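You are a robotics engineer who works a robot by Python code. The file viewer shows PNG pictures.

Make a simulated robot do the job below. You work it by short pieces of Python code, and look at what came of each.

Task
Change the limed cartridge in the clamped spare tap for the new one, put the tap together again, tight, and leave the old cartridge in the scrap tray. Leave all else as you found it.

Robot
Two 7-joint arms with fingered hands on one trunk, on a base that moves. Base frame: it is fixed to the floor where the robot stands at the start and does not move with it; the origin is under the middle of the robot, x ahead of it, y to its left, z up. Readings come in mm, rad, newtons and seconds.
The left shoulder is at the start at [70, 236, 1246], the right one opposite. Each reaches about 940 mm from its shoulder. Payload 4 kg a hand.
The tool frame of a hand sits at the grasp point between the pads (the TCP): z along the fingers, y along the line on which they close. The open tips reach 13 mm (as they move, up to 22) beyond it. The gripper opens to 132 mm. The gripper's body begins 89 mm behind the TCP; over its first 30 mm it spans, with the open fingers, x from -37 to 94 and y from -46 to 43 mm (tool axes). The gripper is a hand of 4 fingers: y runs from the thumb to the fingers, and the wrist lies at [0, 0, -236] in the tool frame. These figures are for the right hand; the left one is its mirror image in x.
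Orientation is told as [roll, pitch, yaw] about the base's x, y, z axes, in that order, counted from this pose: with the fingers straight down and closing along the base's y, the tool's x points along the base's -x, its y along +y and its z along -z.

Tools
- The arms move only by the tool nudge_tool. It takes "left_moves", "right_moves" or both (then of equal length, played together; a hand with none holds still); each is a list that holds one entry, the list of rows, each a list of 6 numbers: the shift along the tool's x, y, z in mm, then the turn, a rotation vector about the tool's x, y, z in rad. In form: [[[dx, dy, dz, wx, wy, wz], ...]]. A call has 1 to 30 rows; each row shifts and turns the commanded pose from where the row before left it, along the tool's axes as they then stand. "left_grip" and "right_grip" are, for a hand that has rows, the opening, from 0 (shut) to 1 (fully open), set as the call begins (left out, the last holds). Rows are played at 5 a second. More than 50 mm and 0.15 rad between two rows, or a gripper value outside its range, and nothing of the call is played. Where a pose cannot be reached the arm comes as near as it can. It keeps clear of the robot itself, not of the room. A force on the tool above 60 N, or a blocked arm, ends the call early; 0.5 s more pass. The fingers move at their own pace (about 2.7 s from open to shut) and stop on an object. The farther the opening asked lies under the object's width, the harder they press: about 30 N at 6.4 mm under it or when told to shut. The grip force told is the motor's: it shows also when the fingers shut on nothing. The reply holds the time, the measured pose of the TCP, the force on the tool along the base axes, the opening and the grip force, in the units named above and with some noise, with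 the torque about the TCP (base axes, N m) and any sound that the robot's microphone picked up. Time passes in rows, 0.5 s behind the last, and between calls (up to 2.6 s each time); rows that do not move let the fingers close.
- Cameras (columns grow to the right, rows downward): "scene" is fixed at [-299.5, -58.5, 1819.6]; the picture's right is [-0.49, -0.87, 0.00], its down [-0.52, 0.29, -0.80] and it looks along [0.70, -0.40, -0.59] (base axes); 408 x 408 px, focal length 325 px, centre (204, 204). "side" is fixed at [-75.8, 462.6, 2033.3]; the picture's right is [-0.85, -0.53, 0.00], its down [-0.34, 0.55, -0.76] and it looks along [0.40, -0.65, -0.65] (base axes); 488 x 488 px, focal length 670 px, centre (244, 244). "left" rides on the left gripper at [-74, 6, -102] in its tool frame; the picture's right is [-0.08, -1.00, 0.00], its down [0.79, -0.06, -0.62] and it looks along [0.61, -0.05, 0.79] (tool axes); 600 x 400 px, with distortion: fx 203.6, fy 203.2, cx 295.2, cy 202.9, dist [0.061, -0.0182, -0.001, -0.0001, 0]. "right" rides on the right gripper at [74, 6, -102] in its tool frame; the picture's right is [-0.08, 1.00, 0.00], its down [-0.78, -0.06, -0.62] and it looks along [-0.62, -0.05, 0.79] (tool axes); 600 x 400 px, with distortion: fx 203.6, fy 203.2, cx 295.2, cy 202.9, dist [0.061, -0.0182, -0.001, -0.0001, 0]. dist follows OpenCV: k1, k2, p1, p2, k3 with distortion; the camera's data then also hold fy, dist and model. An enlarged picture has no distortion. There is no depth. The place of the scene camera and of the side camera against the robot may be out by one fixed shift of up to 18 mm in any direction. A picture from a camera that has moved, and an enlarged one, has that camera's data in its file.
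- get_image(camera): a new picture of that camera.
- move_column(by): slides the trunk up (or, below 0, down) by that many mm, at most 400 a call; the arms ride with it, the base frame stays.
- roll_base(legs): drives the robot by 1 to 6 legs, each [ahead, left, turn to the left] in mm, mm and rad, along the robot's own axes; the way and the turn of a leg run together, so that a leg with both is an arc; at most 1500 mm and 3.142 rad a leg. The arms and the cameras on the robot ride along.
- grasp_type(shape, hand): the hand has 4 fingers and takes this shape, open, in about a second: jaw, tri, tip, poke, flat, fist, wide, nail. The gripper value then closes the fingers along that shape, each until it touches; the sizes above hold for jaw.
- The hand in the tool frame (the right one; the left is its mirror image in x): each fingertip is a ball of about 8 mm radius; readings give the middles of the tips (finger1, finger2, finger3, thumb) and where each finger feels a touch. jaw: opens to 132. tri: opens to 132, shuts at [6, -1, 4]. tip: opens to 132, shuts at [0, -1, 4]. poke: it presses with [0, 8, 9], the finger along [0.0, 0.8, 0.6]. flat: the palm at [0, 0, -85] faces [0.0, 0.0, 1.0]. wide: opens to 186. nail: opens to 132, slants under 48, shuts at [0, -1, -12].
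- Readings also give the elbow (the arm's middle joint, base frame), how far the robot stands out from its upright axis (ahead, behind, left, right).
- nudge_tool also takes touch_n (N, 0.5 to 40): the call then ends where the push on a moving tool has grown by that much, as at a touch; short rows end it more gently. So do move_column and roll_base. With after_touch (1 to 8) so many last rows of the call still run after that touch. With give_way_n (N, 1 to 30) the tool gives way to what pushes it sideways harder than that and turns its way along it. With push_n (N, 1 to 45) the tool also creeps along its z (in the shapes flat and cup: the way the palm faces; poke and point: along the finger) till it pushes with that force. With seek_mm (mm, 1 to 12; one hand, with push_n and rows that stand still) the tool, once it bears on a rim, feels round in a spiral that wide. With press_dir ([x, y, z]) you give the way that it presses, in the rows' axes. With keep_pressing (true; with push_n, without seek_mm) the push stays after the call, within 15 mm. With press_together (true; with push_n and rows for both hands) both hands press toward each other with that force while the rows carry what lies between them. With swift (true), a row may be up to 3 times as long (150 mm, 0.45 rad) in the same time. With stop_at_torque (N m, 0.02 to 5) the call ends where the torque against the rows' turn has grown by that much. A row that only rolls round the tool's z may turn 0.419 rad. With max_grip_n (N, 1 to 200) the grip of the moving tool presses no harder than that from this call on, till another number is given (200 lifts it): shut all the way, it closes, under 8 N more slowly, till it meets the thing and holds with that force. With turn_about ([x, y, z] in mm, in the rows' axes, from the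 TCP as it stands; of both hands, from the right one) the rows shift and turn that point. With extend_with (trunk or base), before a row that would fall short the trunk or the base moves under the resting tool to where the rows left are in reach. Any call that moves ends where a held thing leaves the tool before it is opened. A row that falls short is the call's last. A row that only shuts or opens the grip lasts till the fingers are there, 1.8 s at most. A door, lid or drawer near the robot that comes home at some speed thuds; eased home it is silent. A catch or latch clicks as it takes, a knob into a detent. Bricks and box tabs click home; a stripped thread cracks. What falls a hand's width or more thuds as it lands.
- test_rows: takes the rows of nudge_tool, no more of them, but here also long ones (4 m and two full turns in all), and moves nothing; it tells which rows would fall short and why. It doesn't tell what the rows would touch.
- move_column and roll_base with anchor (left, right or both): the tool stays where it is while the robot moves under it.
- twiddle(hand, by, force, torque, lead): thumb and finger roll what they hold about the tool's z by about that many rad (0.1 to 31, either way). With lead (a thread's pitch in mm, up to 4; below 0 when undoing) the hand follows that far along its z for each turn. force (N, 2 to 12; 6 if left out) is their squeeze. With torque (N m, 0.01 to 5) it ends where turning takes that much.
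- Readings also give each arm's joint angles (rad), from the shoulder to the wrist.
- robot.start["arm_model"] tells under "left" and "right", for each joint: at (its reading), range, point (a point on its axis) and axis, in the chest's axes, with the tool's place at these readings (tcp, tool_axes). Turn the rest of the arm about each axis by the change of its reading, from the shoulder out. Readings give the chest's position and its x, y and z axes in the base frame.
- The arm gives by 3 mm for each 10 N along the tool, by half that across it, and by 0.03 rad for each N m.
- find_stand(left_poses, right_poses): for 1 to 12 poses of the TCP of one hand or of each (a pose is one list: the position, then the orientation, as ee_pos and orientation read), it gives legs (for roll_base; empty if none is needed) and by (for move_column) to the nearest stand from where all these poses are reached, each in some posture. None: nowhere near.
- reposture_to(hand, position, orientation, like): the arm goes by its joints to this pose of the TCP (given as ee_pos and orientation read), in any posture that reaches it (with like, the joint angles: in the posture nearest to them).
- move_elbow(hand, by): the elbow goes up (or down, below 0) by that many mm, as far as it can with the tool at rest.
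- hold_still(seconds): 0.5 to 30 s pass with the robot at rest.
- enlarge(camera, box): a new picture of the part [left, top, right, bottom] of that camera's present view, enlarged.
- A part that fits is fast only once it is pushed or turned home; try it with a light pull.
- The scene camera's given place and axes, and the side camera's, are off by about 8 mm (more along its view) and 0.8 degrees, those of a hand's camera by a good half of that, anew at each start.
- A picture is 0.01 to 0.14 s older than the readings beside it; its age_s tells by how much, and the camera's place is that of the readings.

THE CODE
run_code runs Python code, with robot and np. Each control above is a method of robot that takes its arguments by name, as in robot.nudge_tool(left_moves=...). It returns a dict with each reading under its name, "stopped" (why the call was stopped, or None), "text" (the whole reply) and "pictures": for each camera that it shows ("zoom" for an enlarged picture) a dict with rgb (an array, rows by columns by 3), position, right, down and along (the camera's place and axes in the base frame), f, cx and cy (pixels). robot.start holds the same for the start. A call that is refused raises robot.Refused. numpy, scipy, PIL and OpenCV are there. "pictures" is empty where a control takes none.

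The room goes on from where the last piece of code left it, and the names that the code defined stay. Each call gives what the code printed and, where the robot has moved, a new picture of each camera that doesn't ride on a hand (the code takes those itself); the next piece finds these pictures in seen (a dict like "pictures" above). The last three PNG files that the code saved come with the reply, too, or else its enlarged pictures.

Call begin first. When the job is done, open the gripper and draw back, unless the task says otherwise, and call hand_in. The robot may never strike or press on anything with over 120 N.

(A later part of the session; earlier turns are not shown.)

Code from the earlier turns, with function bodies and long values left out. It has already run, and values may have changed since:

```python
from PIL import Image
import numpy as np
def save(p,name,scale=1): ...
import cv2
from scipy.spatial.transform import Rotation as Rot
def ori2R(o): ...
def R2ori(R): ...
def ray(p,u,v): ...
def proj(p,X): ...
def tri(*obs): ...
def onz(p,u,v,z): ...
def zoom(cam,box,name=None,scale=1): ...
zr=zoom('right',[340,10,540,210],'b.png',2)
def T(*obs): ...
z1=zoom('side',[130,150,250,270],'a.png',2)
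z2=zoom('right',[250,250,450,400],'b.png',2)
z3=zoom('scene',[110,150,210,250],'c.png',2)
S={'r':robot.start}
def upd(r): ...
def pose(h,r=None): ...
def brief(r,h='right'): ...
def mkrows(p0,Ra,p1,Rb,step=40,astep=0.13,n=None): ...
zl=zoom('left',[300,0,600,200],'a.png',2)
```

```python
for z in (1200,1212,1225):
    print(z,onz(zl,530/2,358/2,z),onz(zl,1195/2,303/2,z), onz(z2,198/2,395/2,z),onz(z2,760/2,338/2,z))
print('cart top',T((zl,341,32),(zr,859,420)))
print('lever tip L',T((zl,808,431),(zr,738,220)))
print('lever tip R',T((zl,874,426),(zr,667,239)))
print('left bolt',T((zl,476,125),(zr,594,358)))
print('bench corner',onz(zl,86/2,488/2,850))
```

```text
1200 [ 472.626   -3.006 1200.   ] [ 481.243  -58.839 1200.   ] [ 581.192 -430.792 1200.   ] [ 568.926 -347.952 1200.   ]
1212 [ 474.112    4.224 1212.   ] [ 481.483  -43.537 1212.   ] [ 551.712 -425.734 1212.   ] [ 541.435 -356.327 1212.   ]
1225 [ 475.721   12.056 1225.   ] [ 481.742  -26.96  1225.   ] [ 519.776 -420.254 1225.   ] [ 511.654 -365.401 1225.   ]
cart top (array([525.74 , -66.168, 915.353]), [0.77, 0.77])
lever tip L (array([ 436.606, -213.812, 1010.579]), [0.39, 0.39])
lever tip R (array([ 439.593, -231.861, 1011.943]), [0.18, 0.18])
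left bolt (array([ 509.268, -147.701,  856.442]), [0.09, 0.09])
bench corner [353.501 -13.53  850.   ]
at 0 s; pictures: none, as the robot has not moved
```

```python
import time
for uv in [(640,165),(645,275),(670,142),(730,178),(686,288),(735,120),(668,350)]:
    o,d=ray(z1,uv[0]/2,uv[1]/2); X=o+d*(-400-o[1])/d[1]; print(uv,X, X-np.array([471.7,-405.1,1174.5]))
AM=robot.start['arm_model']
def fk(h,q,r=None):
    r=r or S['r']; m=AM[h]
    P=np.array(m['point']+[m['tcp']],float);A=np.array(m['axis'],float);TA=np.array(m['tool_axes'],float)
    for i in range(7):
        Rm=Rot.from_rotvec(A[i]/np.linalg.norm(A[i])*(q[i]-m['at'][i])).as_matrix()
        P[i+1:]=(P[i+1:]-P[i])@Rm.T+P[i];A[i+1:]=A[i+1:]@Rm.T;TA=TA@Rm.T
    C=np.array(r['chest axes']);c=np.array(r['chest position'])
    return P@C+c,(TA@C).T
print(fk('right',S['r']['right_joint angles']))
YW=0.148
for t in (0.45,0.6):
  for yw in (-0.8,0,0.8):
    for h in ('right','left'):
        p0,Ra=pose(h)
        tx=robot.test_rows(**{h+'_moves':[mkrows(p0,Ra,np.array([520,-213,1005.]),ori2R([0,-t,YW+yw]))]})['text']
        print(t,yw,h,tx.split('\n')[0][:300])
```

```text
(640, 165) [ 538.504 -400.    1312.022] [ 66.804   5.1   137.522]
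(645, 275) [ 538.368 -400.    1280.699] [ 66.668   5.1   106.199]
(670, 142) [ 529.726 -400.    1321.588] [ 58.026   5.1   147.088]
(730, 178) [ 513.21  -400.    1317.516] [ 41.51    5.1   143.016]
(686, 288) [ 526.666 -400.    1281.342] [ 54.966   5.1   106.842]
(735, 120) [ 511.372 -400.    1334.169] [ 39.672   5.1   159.669]
(668, 350) [ 532.54  -400.    1260.978] [60.84   5.1   86.478]
(array([[  69.002, -162.101, 1245.147],
       [  69.002, -235.301, 1245.174],
       [  88.788, -297.788, 1326.239],
       [ 165.411, -437.217, 1512.82 ],
       [ 431.664, -358.094, 1464.628],
       [ 467.159, -403.842, 1411.679],
       [ 467.418, -403.959, 1356.679],
       [ 468.184, -404.217, 1175.378]]), array([[-1.   , -0.001,  0.004],
       [-0.001,  1.   , -0.001],
       [-0.004, -0.001, -1.   ]]))
0.45 -0.8 right right hand would fall short: row 7 (row 7: joint 2, 5 at its end (1 is at the shoulder); short by 10.0 mm and 0.035 rad; another posture of the arm reaches the last pose; with extend_with the robot looks for a place from which the rows are in reach)
0.45 -0.8 left every row is in reach
0.45 0 right every row is in reach
0.45 0 left left hand would fall short: row 8, 9 (row 8: the arm would meet the robot's body; short by 23.0 mm and 0.035 rad; no clear posture reaches the last pose from here; it does with the base -71.0 mm ahead and -71.0 to the left; it does with the tool turned by [-0.227, -0.035, -0.122] rad about the base 
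0.45 0.8 right every row is in reach
0.45 0.8 left left hand would fall short: row 6, 7, 8, 9 (row 6: the arm would meet the robot's body; short by 12.0 mm and 0.035 rad; no clear posture reaches the last pose from here; it does with the base -141.0 mm ahead and -141.0 to the left; it does with the tool turned by [-0.279, -0.384, -0.227] rad about t
0.6 -0.8 right right hand would fall short: row 7 (row 7: joint 2, 5 at its end (1 is at the shoulder); short by 31.0 mm and 0.105 rad; another posture of the arm reaches the last pose; with extend_with the robot looks for a place from which the rows are in reach)
0.6 -0.8 left every row is in reach
0.6 0 right every row is in reach
0.6 0 left left hand would fall short: row 8, 9 (row 8: the arm would meet the robot's body; short by 34.0 mm and 0.07 rad; no clear posture reaches the last pose from here; it does with the base -71.0 mm ahead and -71.0 to the left; it does with the tool turned by [-0.209, -0.035, -0.14] rad about the base ax
0.6 0.8 right every row is in reach
0.6 0.8 left left hand would fall short: row 6, 7, 8, 9 (row 6: the arm would meet the robot's body; short by 36.0 mm and 0.122 rad; no clear posture reaches the last pose from here; it does with the base 0.0 mm ahead and -200.0 to the left and the trunk moved by 150.0; it does with the tool turned by [-0.244, -
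at 0 s; pictures: scene, side
```

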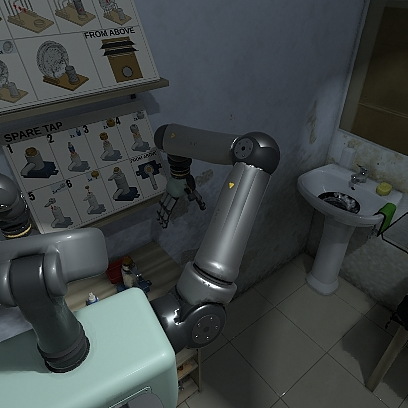

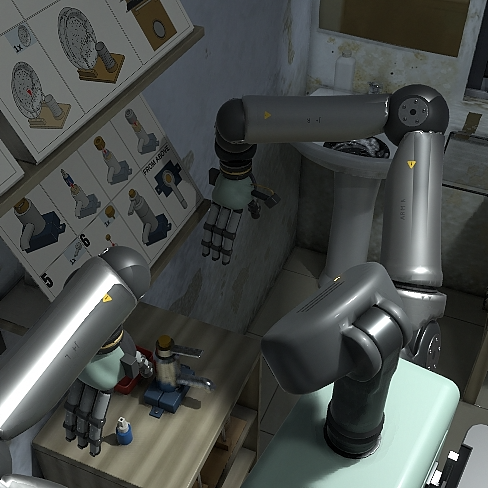

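```python
U=np.array([np.cos(YW),np.sin(YW),0]);V=np.array([-np.sin(YW),np.cos(YW),0]);Z=np.array([0,0,1.])
LEDGE_U=np.array([474.7,7,0])@U; LEDGE_V=(np.array([552,-430,0])@V,np.array([474.7,10,0])@V)
def hand_spheres(h):
    s=1 if h=='right' else -1
    L=[(0,0,-110,48),(0,0,-150,44),(0,0,-190,45),(0,0,-236,52),(-50*s,0,-115,22),(-50*s,0,-138,22),(78*s,6,-104,22),(-30*s,20,-95,30),(0,-40,-100,30),(0,40,-90,30)]
    return np.array(L,float)
def ledge_dist(X):
    u,v,z=X@U,X@V,X[2]
    dv=max(LEDGE_V[0]-v,0,v-LEDGE_V[1])
    d1=np.linalg.norm([max(LEDGE_U-u,0),dv,max(1195-z,0,z-1222)])
    # sheet leaning back
    a=np.array([LEDGE_U+10,1222]);b=np.array([LEDGE_U+150,1470]);w=np.array([u,z]);t=np.clip((w-a)@(b-a)/((b-a)@(b-a)),0,1)
    d2=np.hypot(np.linalg.norm(w-a-t*(b-a)),dv)
    return min(d1,d2)
def clear(h,p,R):
    return min(ledge_dist(p+R@s[:3])-s[3] for s in hand_spheres(h))
def nudge(h,rows,grip=None,**kw):
    a={h+'_moves':[rows]}
    if grip is not None: a[h+'_grip']=float(grip)
    r=upd(robot.nudge_tool(**a,**kw)); return r
def path_clear(h,p0,Ra,rows):
    p=p0.copy();R=Ra.copy();m=1e9
    for w in rows:
        p=p+R@np.array(w[:3]);R=R@Rot.from_rotvec(w[3:]).as_matrix();m=min(m,clear(h,p,R))
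    return m
def goto(h,p,R,grip=None,step=35,astep=0.12,minclear=8,show=True,test=True,**kw):
    p0,Ra=pose(h);p=np.array(p,float)
    if np.shape(R)==(3,): R=ori2R(R)
    rows=mkrows(p0,Ra,p,R,step,astep)
    c=path_clear(h,p0,Ra,rows)
    if c<minclear: raise Exception(f'ledge clearance {c:.0f}')
    if test and len(rows)<=30:
        tx=robot.test_rows(**{h+'_moves':[rows]})['text']
        if 'every row is in reach' not in tx: raise Exception(tx)
    for i in range(0,len(rows),30):
        r=nudge(h,rows[i:i+30],grip,**kw)
        if r['stopped']: break
    if show: brief(r,h)
    return r
for t in (0.3,0.4,0.5,0.6):
    print(t,[round(clear('right',np.array([520,-213,z]),ori2R([0,-t,YW]))) for z in (950,1010,1040,1060)])
r=goto('right',[430,-290,1110],[0,-0.15,YW])
print(r['text'])
r=upd(robot.grasp_type(shape='tip',hand='right')); print(r['text'])
p=robot.get_image(camera='right')['pictures']['right']; save(p,'a.png',2)
```

```text
0.3 [9, -1, -14, -22]
0.4 [32, 16, -14, -22]
0.5 [56, 19, -8, -12]
0.6 [79, 27, 5, -6]
t: 1.9 | ee_pos: [432.4, -287.2, 1109.3] | orientation: [-0.003, -0.156, 0.149] | force: [-0.2, -0.2, -1.1] | ft_torque: [0.02, -0.01, 0.03] | width: 131.7 | grasp_force: 0.1 | stopped: None
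    right joints allow a turn about the tool's z of : [1.92, -4.014]
t: 1.9
left_ee_pos: [409.5, 41.5, 1182.7]
left_orientation: [0.003, 0.002, 0.001]
left_force: [-0.5, 0.0, -0.6]
left_ft_torque: [0.02, 0.01, -0.01]
left_width: 131.9
left_grasp_force: 0.1
left_shape: jaw
left_fingertips: [[-23.3, 74.1, 4.6], [0.7, 73.3, 5.1], [23.8, 74.1, 5.1], [0.4, -75.8, 4.3]]
left_joint angles: [2.346, 0.339, -1.676, 1.925, -1.461, 0.738, -1.553]
left_elbow: [314.1, 320.2, 1482.4]
right_ee_pos: [432.4, -287.2, 1109.3]
right_orientation: [-0.003, -0.156, 0.149]
right_force: [-0.2, -0.2, -1.1]
right_ft_torque: [0.02, -0.01, 0.03]
right_width: 131.7
right_grasp_force: 0.1
right_shape: jaw
right_fingertips: [[22.5, 74.1, 5.4], [0.2, 73.8, 5.2], [-22.9, 73.7, 4.9], [0.1, -74.8, 2.8]]
right_joint angles: [-0.244, 2.337, 0.517, 2.285, -1.04, 0.503, 1.061]
right_elbow: [157.0, -473.9, 1487.0]
right joints allow a turn about the tool's z of: [1.92, -4.014]
trunk travel left (down, up): [-725.0, 215.0]
robot x, y, heading: [2.4, -1.1, 0.001]
stands out: [510.0, 288.0, 380.0, 557.0]
chest position: [2.4, -0.9, 1244.7]
chest axes: [[1.0, 0.0, -0.0027], [0.0, 1.0, 0.0009], [0.0027, -0.0009, 1.0]]
t: 2.8
left_ee_pos: [409.5, 41.5, 1182.7]
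left_orientation: [0.003, 0.002, 0.001]
left_force: [-0.1, 0.8, -0.3]
left_ft_torque: [0.01, 0.02, 0.0]
left_width: 131.9
left_grasp_force: 0.1
left_shape: jaw
left_fingertips: [[-23.3, 74.1, 4.6], [0.7, 73.3, 5.1], [23.8, 74.1, 5.1], [0.4, -75.8, 4.3]]
left_joint angles: [2.346, 0.339, -1.676, 1.925, -1.461, 0.738, -1.553]
left_elbow: [314.1, 320.2, 1482.4]
right_ee_pos: [430.8, -288.3, 1109.6]
right_orientation: [-0.003, -0.156, 0.149]
right_force: [-0.2, 0.2, -0.4]
right_ft_torque: [0.01, -0.02, 0.02]
right_width: 131.8
right_grasp_force: 0.1
right_shape: tip
right_fingertips: [[23.0, 99.6, -10.2], [0.2, 73.8, 5.2], [-23.7, 100.2, -10.2], [-0.1, -76.7, 3.9]]
right_joint angles: [-0.243, 2.337, 0.517, 2.286, -1.042, 0.503, 1.061]
right_elbow: [157.0, -473.9, 1487.0]
trunk travel left (down, up): [-725.0, 215.0]
robot x, y, heading: [2.4, -1.1, 0.001]
stands out: [510.0, 288.0, 380.0, 558.0]
chest position: [2.4, -1.0, 1244.7]
chest axes: [[1.0, 0.0, -0.0028], [0.0, 1.0, 0.0009], [0.0028, -0.0009, 1.0]]
at 3 s; pictures: scene, side, a.png
```

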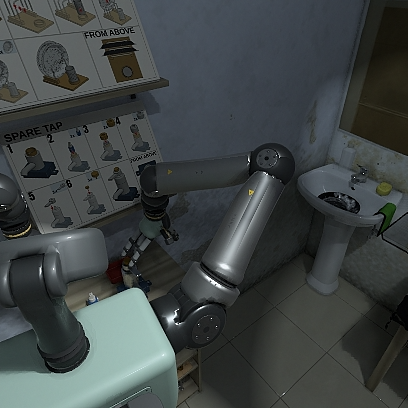

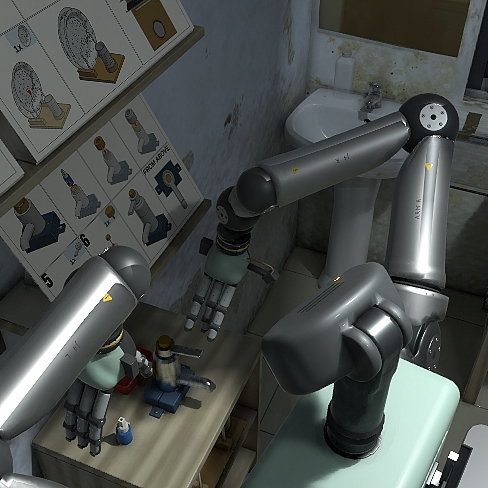

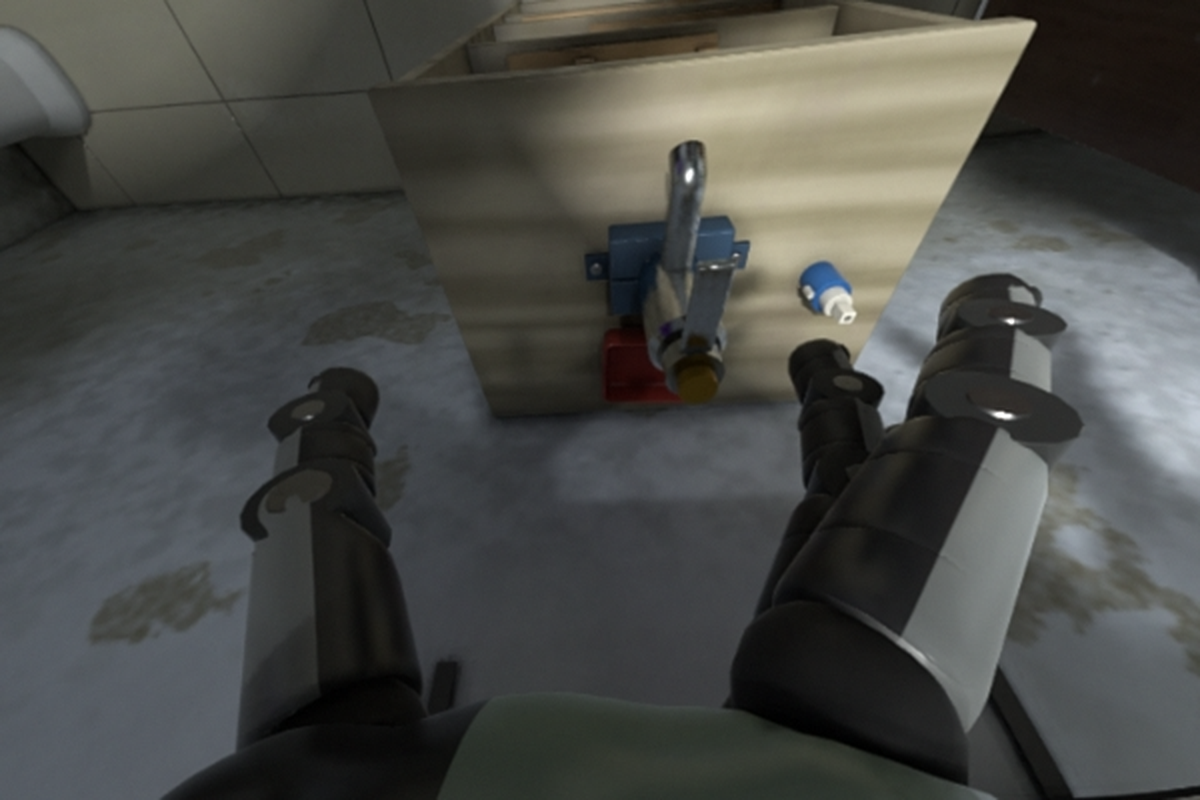

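```python
def settle(h,t=0.6):
    return upd(robot.hold_still(seconds=t))
def zoom_at(cam,X,half=33,p=None):
    if p is None: p=robot.get_image(camera=cam)['pictures'][cam]
    u,v=proj(p,X);H,W=p['rgb'].shape[:2]
    if not(0<=u<W and 0<=v<H): return None
    hw=half*W/H
    l=int(np.clip(u-hw,0,W-2*hw));t=int(np.clip(v-half,0,H-2*half))
    return zoom(cam,[l,t,l+int(2*hw),t+int(2*half)])
def crop(z,X,s=50,k=3):
    if z is None: return np.zeros((2*s*k,2*s*k,3),np.uint8),(0,0)
    u,v=proj(z,X);l,t=int(round(u))-s,int(round(v))-s
    im=Image.fromarray(z['rgb']).crop((l,t,l+2*s,t+2*s)).resize((2*s*k,2*s*k),Image.LANCZOS)
    return np.array(im),(l,t)
FE={'cart':[525.7,-66.2,915.4],'boltL':[509.3,-147.7,856.4],'boltR':[526,-273,856.4],'levL':[436.6,-213.8,1010.6],'levR':[439.6,-231.9,1011.9],'screw':[518,-210,1022]}
views=[]
def takeview(h):
    r=settle(h); p=robot.get_image(camera=h)['pictures'][h]
    d={'h':h,'pose':pose(h,r),'full':p,'z':{}}
    for k,X in FE.items(): d['z'][k]=zoom_at(h,X,33,p)
    views.append(d); return d
def montage(vs,name,gain=1.6):
    rows=[np.hstack([crop(d['z'][k],X,50,2)[0] for k,X in FE.items()]) for d in vs]
    im=np.vstack(rows).astype(float); im=255*(im/255)**(1/gain)
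    Image.fromarray(im.astype(np.uint8)).save(name)
takeview('right')
for p_,o_ in [([430,-190,1090],[0,-0.3,YW]),([440,-240,1075],[0,-0.7,YW]),([470,-270,1070],[0,-0.7,0.8]),([420,-220,1100],[0,-0.05,0.9])]:
    goto('right',p_,o_); takeview('right')
montage(views,'a.png')
Image.fromarray(np.vstack([np.hstack([views[1]['full']['rgb'],views[2]['full']['rgb']]),np.hstack([views[3]['full']['rgb'],views[4]['full']['rgb']])])).save('b.png')
```

```text
t: 4.5 | ee_pos: [429.1, -187.1, 1089.1] | orientation: [0.004, -0.295, 0.144] | force: [-0.5, -0.9, -0.4] | ft_torque: [0.01, 0.02, 0.0] | width: 131.7 | grasp_force: 0.1 | stopped: None
    right joints allow a turn about the tool's z of : [1.571, -4.363]
Traceback (most recent call last):
  File "code12", line 29, in <module>
    goto('right',p_,o_); takeview('right')
    ~~~~^^^^^^^^^^^^^^^
  File "code11", line 35, in goto
    if 'every row is in reach' not in tx: raise Exception(tx)
                                          ^^^^^^^^^^^^^^^^^^^
Exception: right hand would fall short: row 2, 3, 4 (row 2: joint 4 at its end (1 is at the shoulder); short by 13.0 mm and 0.087 rad; the last pose is in reach with the trunk moved by -200.0 mm; with extend_with the robot looks for a place from which the rows are in reach)
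right fingertips at the last pose, as now bent (base frame): [[399.0, -146.0, 1070.0], [431.0, -170.0, 1072.0], [433.0, -141.0, 1099.0], [453.0, -319.0, 1074.0]]
at 5 s; pictures: scene, side, 056_zoom.png, 057_zoom.png, 058_zoom.png
```

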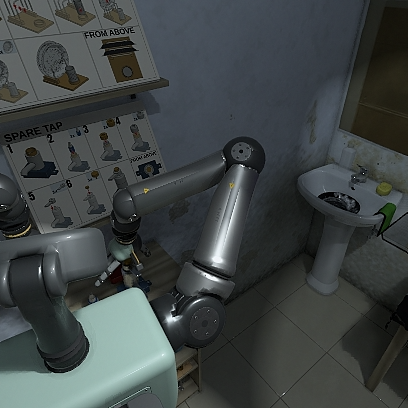

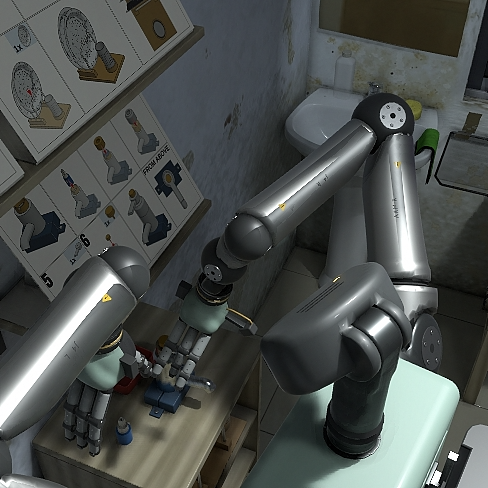

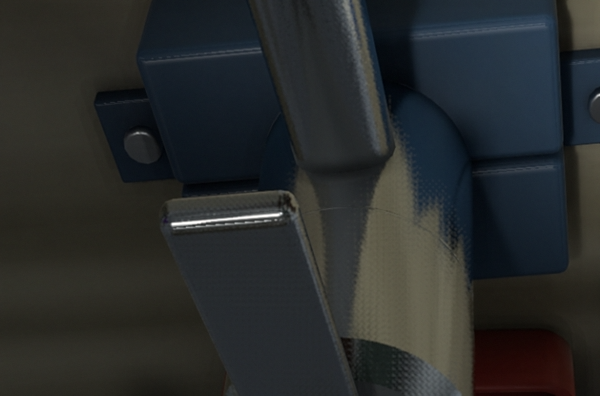

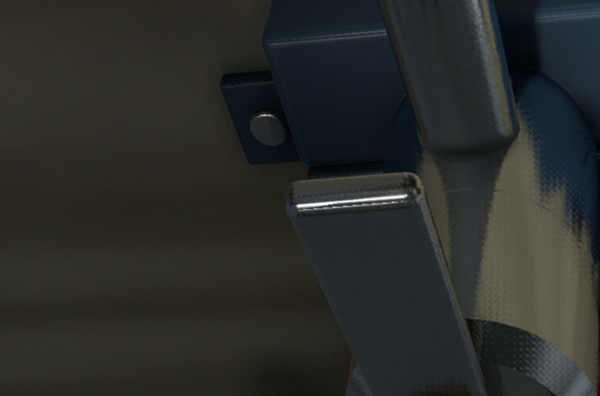

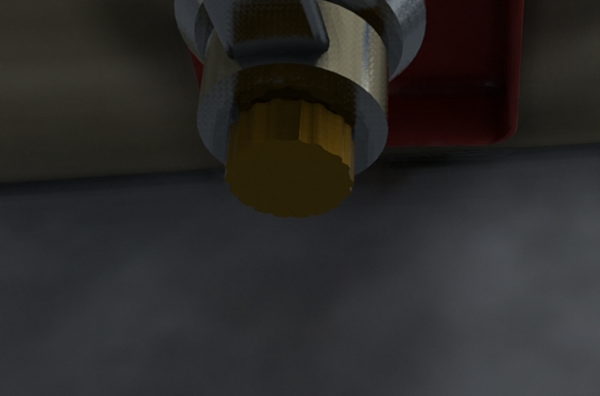

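```python
pl=robot.get_image(camera='left')['pictures']['left']; save(pl,'a.png',2)
for n,uv in dict(cab1=(378,50),cab2=(445,265),cab3=(515,500),rear1=(668,528),rear2=(745,525),leg=(972,300),bucket=(985,385),tub=(915,480),base1=(500,262),base2=(695,265),base3=(560,195)).items():
    print(n,onz(pl,uv[0]/2,uv[1]/2,0))
zoom('left',[200,150,420,330],'b.png',2)
```

```text
cab1 [484.451 542.595   0.   ]
cab2 [ -1.634 466.161   0.   ]
cab3 [-1137.157   292.681     0.   ]
rear1 [-1301.361  -494.141     0.   ]
rear2 [-1239.697  -879.553     0.   ]
leg [    3.916 -1219.976     0.   ]
bucket [ -312.691 -1481.092     0.   ]
tub [ -836.543 -1523.328     0.   ]
base1 [ 22.785 295.59    0.   ]
base2 [  60.43  -311.153   -0.   ]
base3 [223.801 114.884   0.   ]
at 5 s; pictures: a.png, b.png
```

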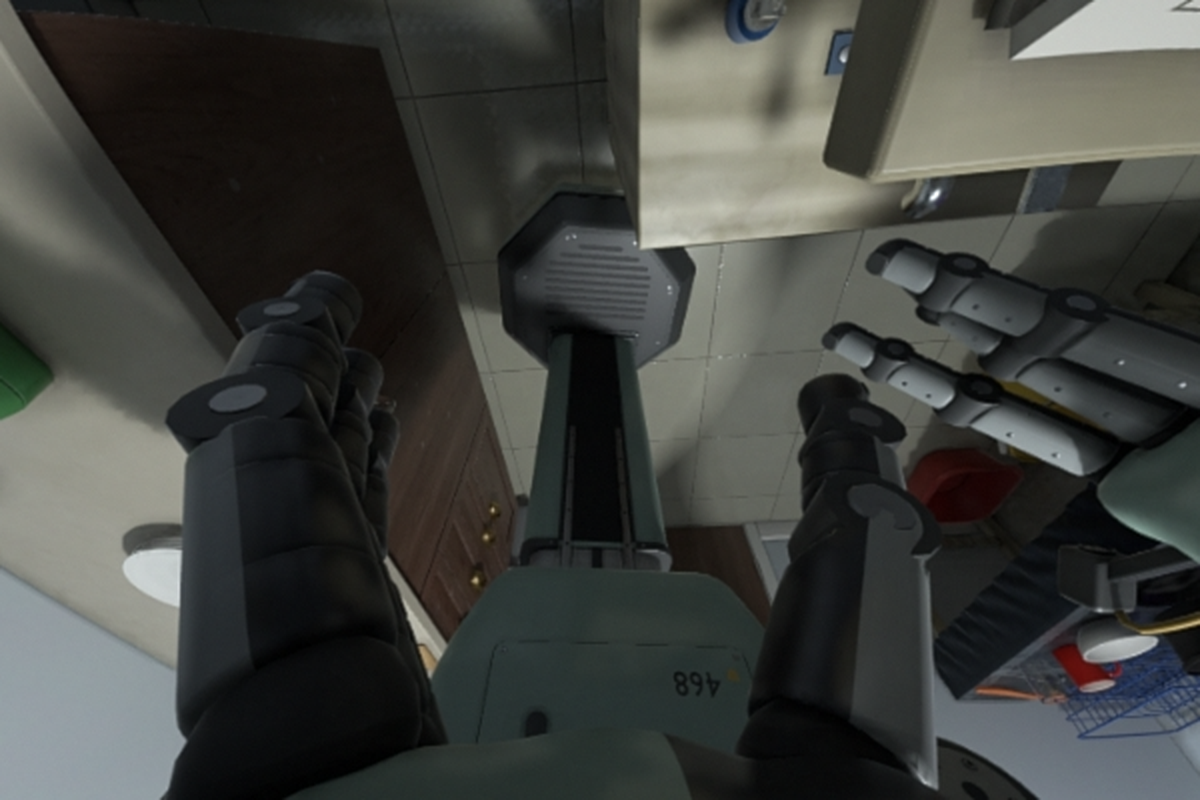

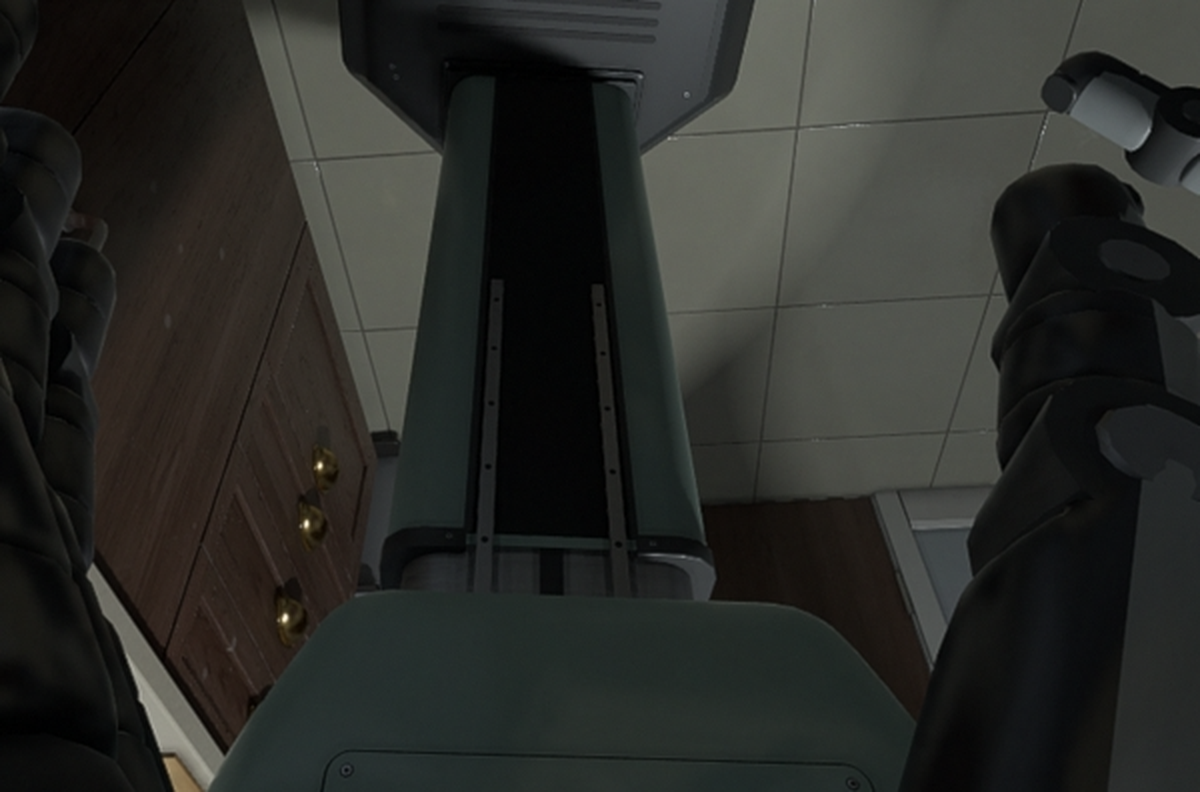

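```python
from scipy.optimize import least_squares
def fk_local(h,q):
    m=AM[h];P=np.array(m['point']+[m['tcp']],float);A=np.array(m['axis'],float);TA=np.array(m['tool_axes'],float)
    A/=np.linalg.norm(A,axis=1)[:,None]
    for i in range(7):
        Rm=cv2.Rodrigues(A[i]*(q[i]-m['at'][i]))[0]
        P[i+1:]=(P[i+1:]-P[i])@Rm.T+P[i];A[i+1:]=A[i+1:]@Rm.T;TA=TA@Rm.T
    return P,A,TA.T
def ik(h,p,R,stand,q0,it=60):
    x,y,hd,zc=stand;C=Rot.from_euler('z',hd).as_matrix();pl_=C.T@(np.array(p)-[x,y,zc]);Rl=C.T@R
    rg=np.array(AM[h]['range']);mid=rg.mean(1);hw=(rg[:,1]-rg[:,0])/2;q=np.array(q0,float)
    for k in range(it):
        P,A,Rt=fk_local(h,q)
        e=np.r_[(pl_-P[7])/300,cv2.Rodrigues(Rl@Rt.T)[0].ravel()]
        J=np.vstack([np.cross(A,P[7]-P[:7]).T/300,A.T])
        Jp=J.T@np.linalg.inv(J@J.T+1e-4*np.eye(6))
        s=(q-mid)/hw;g=-np.sign(s)*np.abs(s)**5/hw*0.6
        dq=Jp@e+(np.eye(7)-Jp@J)@g
        dq*=min(1,0.3/max(1e-9,np.abs(dq).max()))
        q=np.clip(q+dq,rg[:,0],rg[:,1])
        if np.abs(dq).max()<2e-3: break
    err=np.linalg.norm(e)
    return q,(min(np.min(q-rg[:,0]),np.min(rg[:,1]-q)) if err<0.01 else -err),P@C.T+[x,y,zc]
TAP=np.array([519,-211,0.])
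qL=S['r']['left_joint angles']
poses=[(TAP+[0,0,z],ori2R([0,-0.6,YW+yw])) for z in (1015,950) for yw in (-0.8,0,0.8)]+[([526,-66,900],ori2R([0,-0.55,YW+0.5])),([430,-90,862],ori2R([0,-0.55,YW])),([470,-340,862],ori2R([0,-0.55,YW])),([620,-170,900],ori2R([0,-0.55,YW-1.0]))]
res=[]
t0=time.time()
for x in (-200,-100,0):
  for y in (-500,-350,-200):
    for hd in (YW,):
      for zc in (1050,1245,1400):
        ms=[ik('left',p,R,(x,y,hd,zc),qL)[1] for p,R in poses]
        res.append((min(ms),x,y,hd,zc,np.round(ms,2)))
print(time.time()-t0)
for r_ in sorted(res,key=lambda a:-a[0])[:14]: print(r_)
for t in (0.45,0.55,0.65,0.75):
    print(t,[[round(clear('left',TAP+[0,0,z],ori2R([0,-t,YW+yw]))) for yw in (-0.8,-0.4,0,0.4,0.8)] for z in (1000,1020,1040)])
```

```text
3.422783613204956
(np.float64(0.09506857323232909), -100, -350, 0.148, 1050, array([0.38, 0.32, 0.11, 0.37, 0.34, 0.15, 0.25, 0.3 , 0.32, 0.1 ]))
(np.float64(0.031666723367032024), -100, -350, 0.148, 1245, array([0.28, 0.36, 0.16, 0.22, 0.37, 0.15, 0.29, 0.41, 0.29, 0.03]))
(np.float64(0.02362728155193894), -100, -350, 0.148, 1400, array([0.14, 0.4 , 0.12, 0.1 , 0.51, 0.09, 0.41, 0.57, 0.42, 0.02]))
(np.float64(0.009532419266645054), 0, -350, 0.148, 1050, array([0.43, 0.28, 0.2 , 0.42, 0.31, 0.22, 0.24, 0.01, 0.32, 0.07]))
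(np.float64(-0.011268004803954092), -100, -500, 0.148, 1050, array([ 0.07,  0.29,  0.17,  0.06,  0.31,  0.19,  0.23,  0.25,  0.35,
       -0.01]))
(np.float64(-0.01766590076272232), 0, -350, 0.148, 1245, array([ 0.37,  0.33,  0.22,  0.3 ,  0.34,  0.2 ,  0.27,  0.2 ,  0.22,
       -0.02]))
(np.float64(-0.03950699395667528), 0, -350, 0.148, 1400, array([ 0.12,  0.33,  0.16,  0.04,  0.35,  0.13,  0.3 ,  0.51,  0.4 ,
       -0.04]))
(np.float64(-0.040910916840243255), -100, -500, 0.148, 1245, array([-0.01,  0.37,  0.21, -0.04,  0.42,  0.22,  0.35,  0.47,  0.38,
       -0.03]))
(np.float64(-0.06300468705358996), -100, -500, 0.148, 1400, array([-0.06,  0.56,  0.21, -0.06,  0.6 ,  0.21,  0.64,  0.28,  0.71,
        0.01]))
(np.float64(-0.1307852029912891), 0, -500, 0.148, 1050, array([ 0.16,  0.2 ,  0.18,  0.14,  0.24,  0.21,  0.16,  0.09,  0.2 ,
       -0.13]))
(np.float64(-0.13430593769043464), -200, -500, 0.148, 1245, array([ 0.03,  0.45,  0.15,  0.02,  0.52,  0.16,  0.42,  0.45,  0.46,
       -0.13]))
(np.float64(-0.1539440302510044), 0, -500, 0.148, 1245, array([ 0.02,  0.3 ,  0.22, -0.07,  0.34,  0.21,  0.28,  0.29,  0.32,
       -0.15]))
(np.float64(-0.17362592965355053), -200, -350, 0.148, 1245, array([ 0.22,  0.39, -0.14,  0.19,  0.42, -0.17,  0.3 ,  0.5 ,  0.3 ,
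       -0.14]))
(np.float64(-0.18138571581099744), -200, -500, 0.148, 1050, array([ 0.09,  0.35, -0.03,  0.07,  0.38,  0.12,  0.26,  0.36,  0.37,
       -0.18]))
0.45 [[7, 24, 30, 24, 7], [1, 19, 23, 19, 1], [-5, 5, 5, 5, -5]]
0.55 [[21, 41, 44, 41, 21], [14, 24, 24, 24, 14], [4, 4, 4, 4, 4]]
0.65 [[36, 43, 43, 43, 36], [23, 23, 23, 23, 23], [3, 3, 3, 3, 3]]
0.75 [[44, 44, 44, 44, 44], [24, 24, 24, 24, 24], [4, 4, 4, 4, 4]]
at 5 s; pictures: none, as the robot has not moved
```

```python
r=upd(robot.roll_base(legs=[[-110,0,0],[0,0,0.148],[-22,-340,0]])); print(r['text'])
```

```text
t: 9.4
left_ee_pos: [319.2, -236.6, 1182.8]
left_orientation: [0.002, 0.002, 0.147]
left_force: [-0.5, 0.8, -0.7]
left_ft_torque: [0.0, -0.02, 0.03]
left_width: 131.9
left_grasp_force: 0.2
left_shape: jaw
left_fingertips: [[-23.3, 74.1, 4.6], [0.7, 73.3, 5.1], [23.8, 74.1, 5.1], [0.4, -75.8, 4.3]]
left_joint angles: [2.346, 0.339, -1.676, 1.925, -1.461, 0.738, -1.552]
left_elbow: [183.5, 28.1, 1478.3]
right_ee_pos: [373.2, -459.5, 1089.1]
right_orientation: [0.001, -0.298, 0.293]
right_force: [0.3, 0.5, -0.8]
right_ft_torque: [0.01, 0.01, 0.0]
right_width: 131.7
right_grasp_force: 0.2
right_shape: tip
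right_fingertips: [[22.4, 103.2, -11.9], [0.2, 73.8, 5.2], [-22.1, 103.9, -11.9], [-0.1, -76.7, 3.9]]
right_joint angles: [-0.489, 2.424, 0.869, 2.435, -1.014, 0.272, 1.454]
right_elbow: [200.7, -747.6, 1479.0]
trunk travel left (down, up): [-725.0, 215.0]
robot x, y, heading: [-79.0, -337.6, 0.147]
stands out: [509.0, 288.0, 380.0, 528.0]
chest position: [-76.8, -337.5, 1244.8]
chest axes: [[0.9892, 0.1466, -0.0027], [-0.1466, 0.9892, 0.0008], [0.0028, -0.0004, 1.0]]
at 9 s; pictures: scene, side
```

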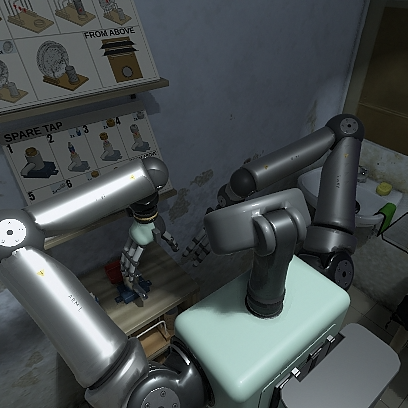

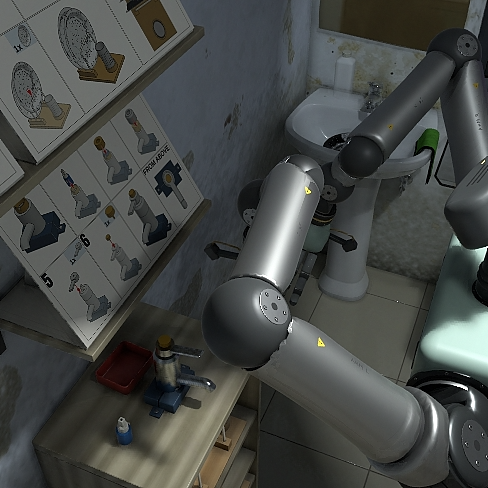

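```python
r=goto('left',[400,-225,1090],[0,-0.55,YW])
r=upd(robot.grasp_type(shape='tip',hand='left'))
print(r['left_joint angles'],r['left_elbow'])
d=takeview('left'); save(d['full'],'a.png',2)
```

```text
t: 11.3 | ee_pos: [398.2, -224.1, 1091.0] | orientation: [0.004, -0.547, 0.15] | force: [-1.5, 0.3, 0.2] | ft_torque: [0.02, -0.02, -0.05] | width: 132.0 | grasp_force: 0.1 | stopped: None
    left joints allow a turn about the tool's z of : [1.745, -4.189]
[2.384, 0.251, -1.963, 2.234, -1.162, 0.009, -1.204] [188.4, -1.2, 1488.4]
at 13 s; pictures: scene, side, a.png
```

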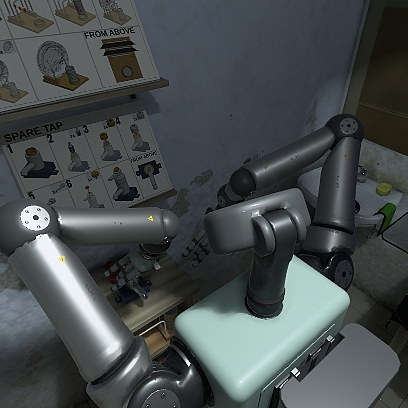

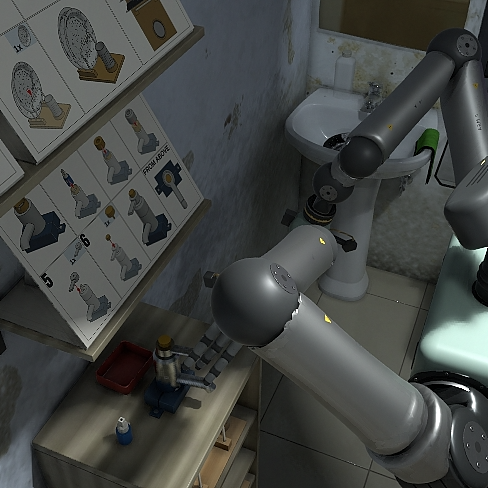

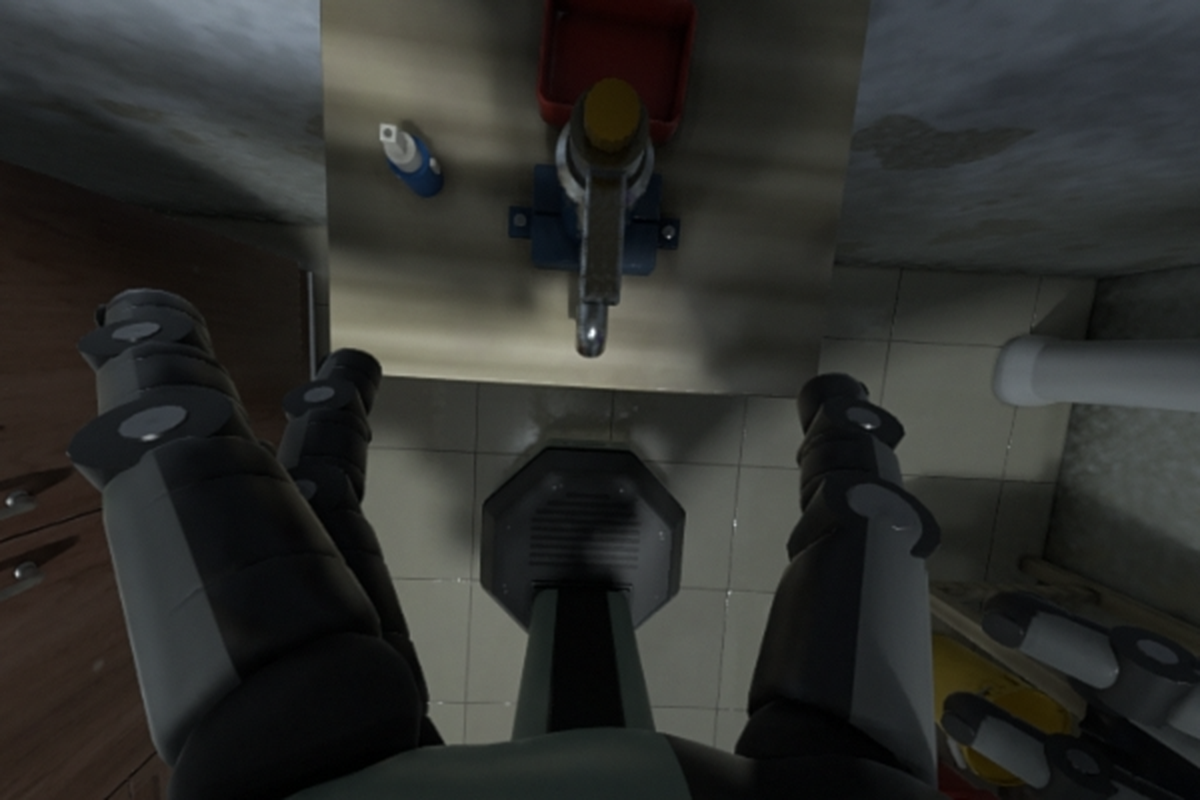

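```python
goto('right',[430,-560,1080],[0,-0.5,YW+0.8]); takeview('right')
for p_,o_ in [([440,-170,1065],[0,-0.55,YW-0.6]),([440,-220,1070],[0,-0.95,YW]),([450,-240,1065],[0,-0.6,YW+0.6]),([425,-150,1060],[0,-0.35,YW+0.1])]:
    try:
        goto('left',p_,o_); takeview('left')
    except Exception as e: print(e)
montage(views[:4],'a.png'); montage(views[4:],'b.png'); print([v['h'] for v in views])
```

```text
t: 14.8 | ee_pos: [429.3, -560.6, 1077.4] | orientation: [0.002, -0.501, 0.945] | force: [-0.3, 0.6, -0.1] | ft_torque: [0.05, -0.01, -0.02] | width: 131.7 | grasp_force: 0.1 | stopped: None
    right joints allow a turn about the tool's z of : [2.793, -3.142]
t: 17.2 | ee_pos: [439.8, -172.3, 1063.1] | orientation: [0.005, -0.559, -0.461] | force: [-0.2, 0.0, -0.3] | ft_torque: [0.03, -0.02, -0.02] | width: 132.0 | grasp_force: 0.1 | stopped: None
    left joints allow a turn about the tool's z of : [0.873, -5.236]
t: 20.1 | ee_pos: [439.9, -220.2, 1071.2] | orientation: [-0.002, -0.943, 0.149] | force: [-1.1, -0.2, -0.5] | ft_torque: [-0.01, -0.01, 0.0] | width: 132.0 | grasp_force: 0.0 | stopped: None
    left joints allow a turn about the tool's z of : [2.094, -3.84]
t: 22.5 | ee_pos: [449.8, -238.7, 1064.7] | orientation: [-0.002, -0.604, 0.75] | force: [-0.3, 0.6, 0.7] | ft_torque: [0.0, -0.03, -0.01] | width: 132.0 | grasp_force: 0.0 | stopped: None
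    left joints allow a turn about the tool's z of : [1.745, -3.665]
t: 24.5 | ee_pos: [425.2, -149.4, 1056.9] | orientation: [-0.006, -0.351, 0.249] | force: [0.0, 0.7, 1.3] | ft_torque: [0.0, -0.02, 0.02] | width: 132.0 | grasp_force: 0.0 | stopped: None
    left joints allow a turn about the tool's z of : [1.571, -4.538]
['right', 'right', 'left', 'right', 'left', 'left', 'left', 'left']
at 25 s; pictures: scene, side, a.png, b.png
```

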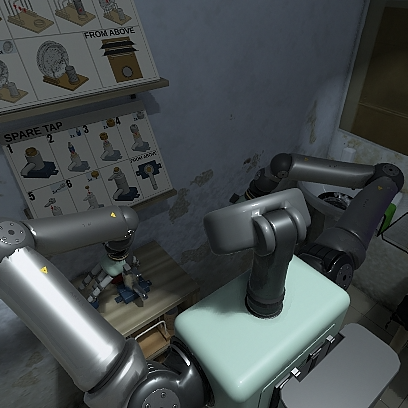

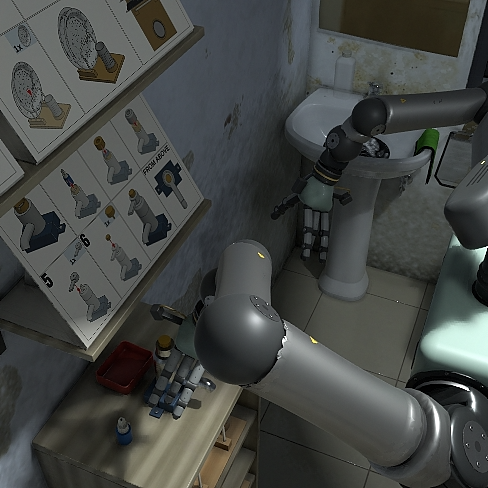

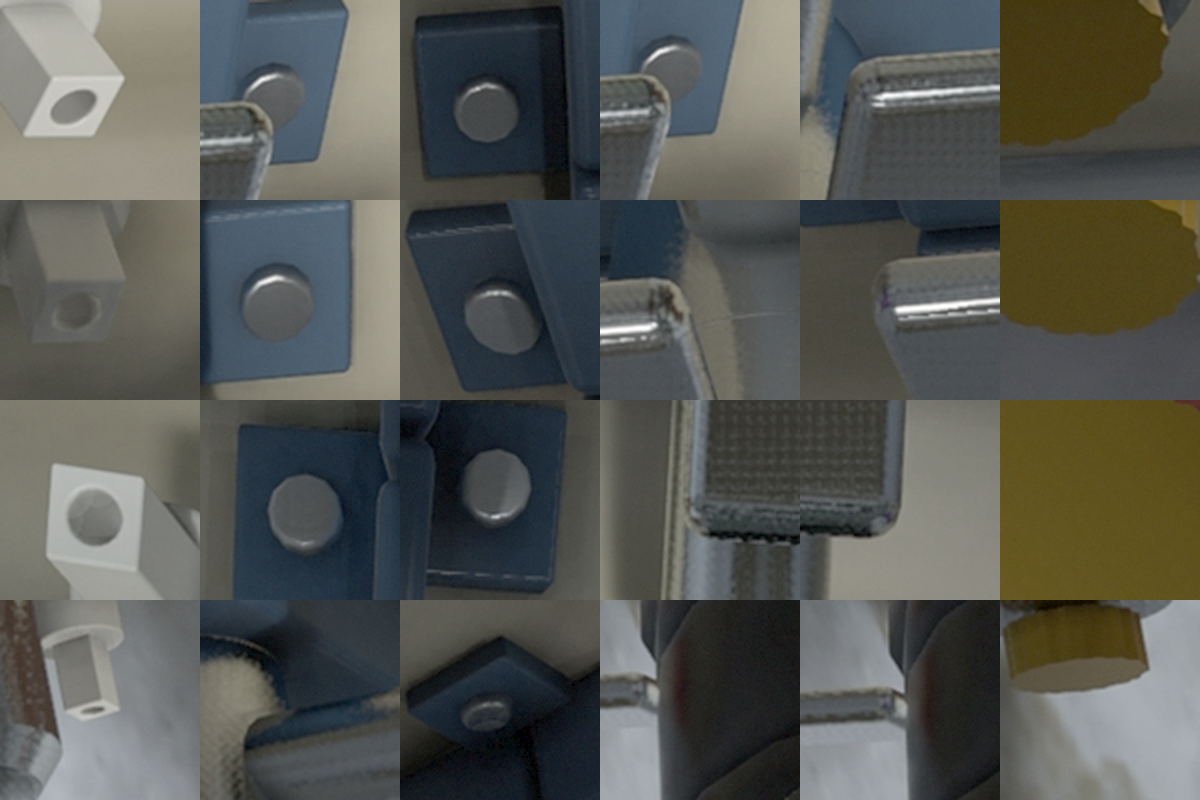

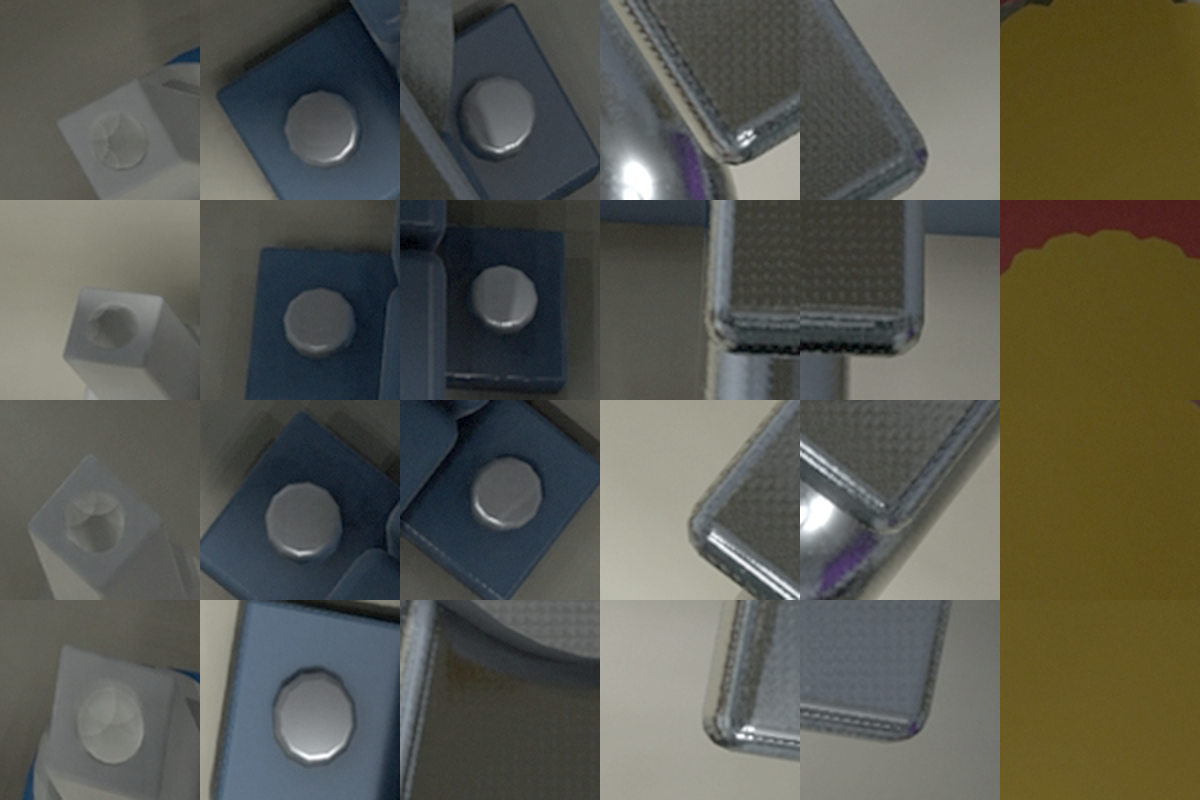

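```python
ims=[]
for d in views:
    z=d['z']['screw']; im,lt=crop(z,[517,-210,1018],150,1); d['scr_lt']=lt
    ims.append((255*(im/255)**(1/1.6)).astype(np.uint8))
Image.fromarray(np.vstack([np.hstack(ims[:4]),np.hstack(ims[4:])])).save('a.png')
OB={0:dict(cart=(74,106),boltL=(73,97),boltR=(86,110)),1:dict(cart=(77,111),boltL=(78,104),boltR=(103,118)),2:dict(cart=(95,116),boltL=(105,112),boltR=(96,86)),3:dict(cart=(93,110),boltR=(86,116)),
4:dict(cart=(119,141),boltL=(122,126),boltR=(99,113)),5:dict(cart=(113,126),boltL=(119,119),boltR=(104,96)),6:dict(cart=(95,121),boltL=(104,119),boltR=(107,91)),7:dict(cart=(111,123),boltL=(114,115))}
obs=[]
for i,o in OB.items():
    for k,(a,b) in o.items():
        z=views[i]['z'][k];_,lt=crop(z,FE[k],50,2);obs.append((views[i]['h'],k,z,lt[0]+a/2,lt[1]+b/2))
for k in ('cart','boltL','boltR'):
    for h in ('left','right'):
        print(k,h,tri(*[(z,u,v) for hh,kk,z,u,v in obs if kk==k and hh==h]))
```

```text
cart left (array([523.451, -66.777, 914.542]), [1.25, 2.47, 1.39, 0.65, 1.21])
cart right (array([525.859, -70.478, 918.047]), [0.9, 0.62, 1.01])
boltL left (array([ 507.49 , -149.557,  855.703]), [1.18, 2.25, 1.18, 0.63, 1.05])
boltL right (array([ 510.944, -150.406,  853.956]), [0.59, 0.59])
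boltR left (array([ 525.656, -272.142,  859.381]), [1.13, 1.92, 0.95, 1.1])
boltR right (array([ 527.825, -273.783,  858.182]), [1.7, 1.19, 1.45])
at 25 s; pictures: a.png
```

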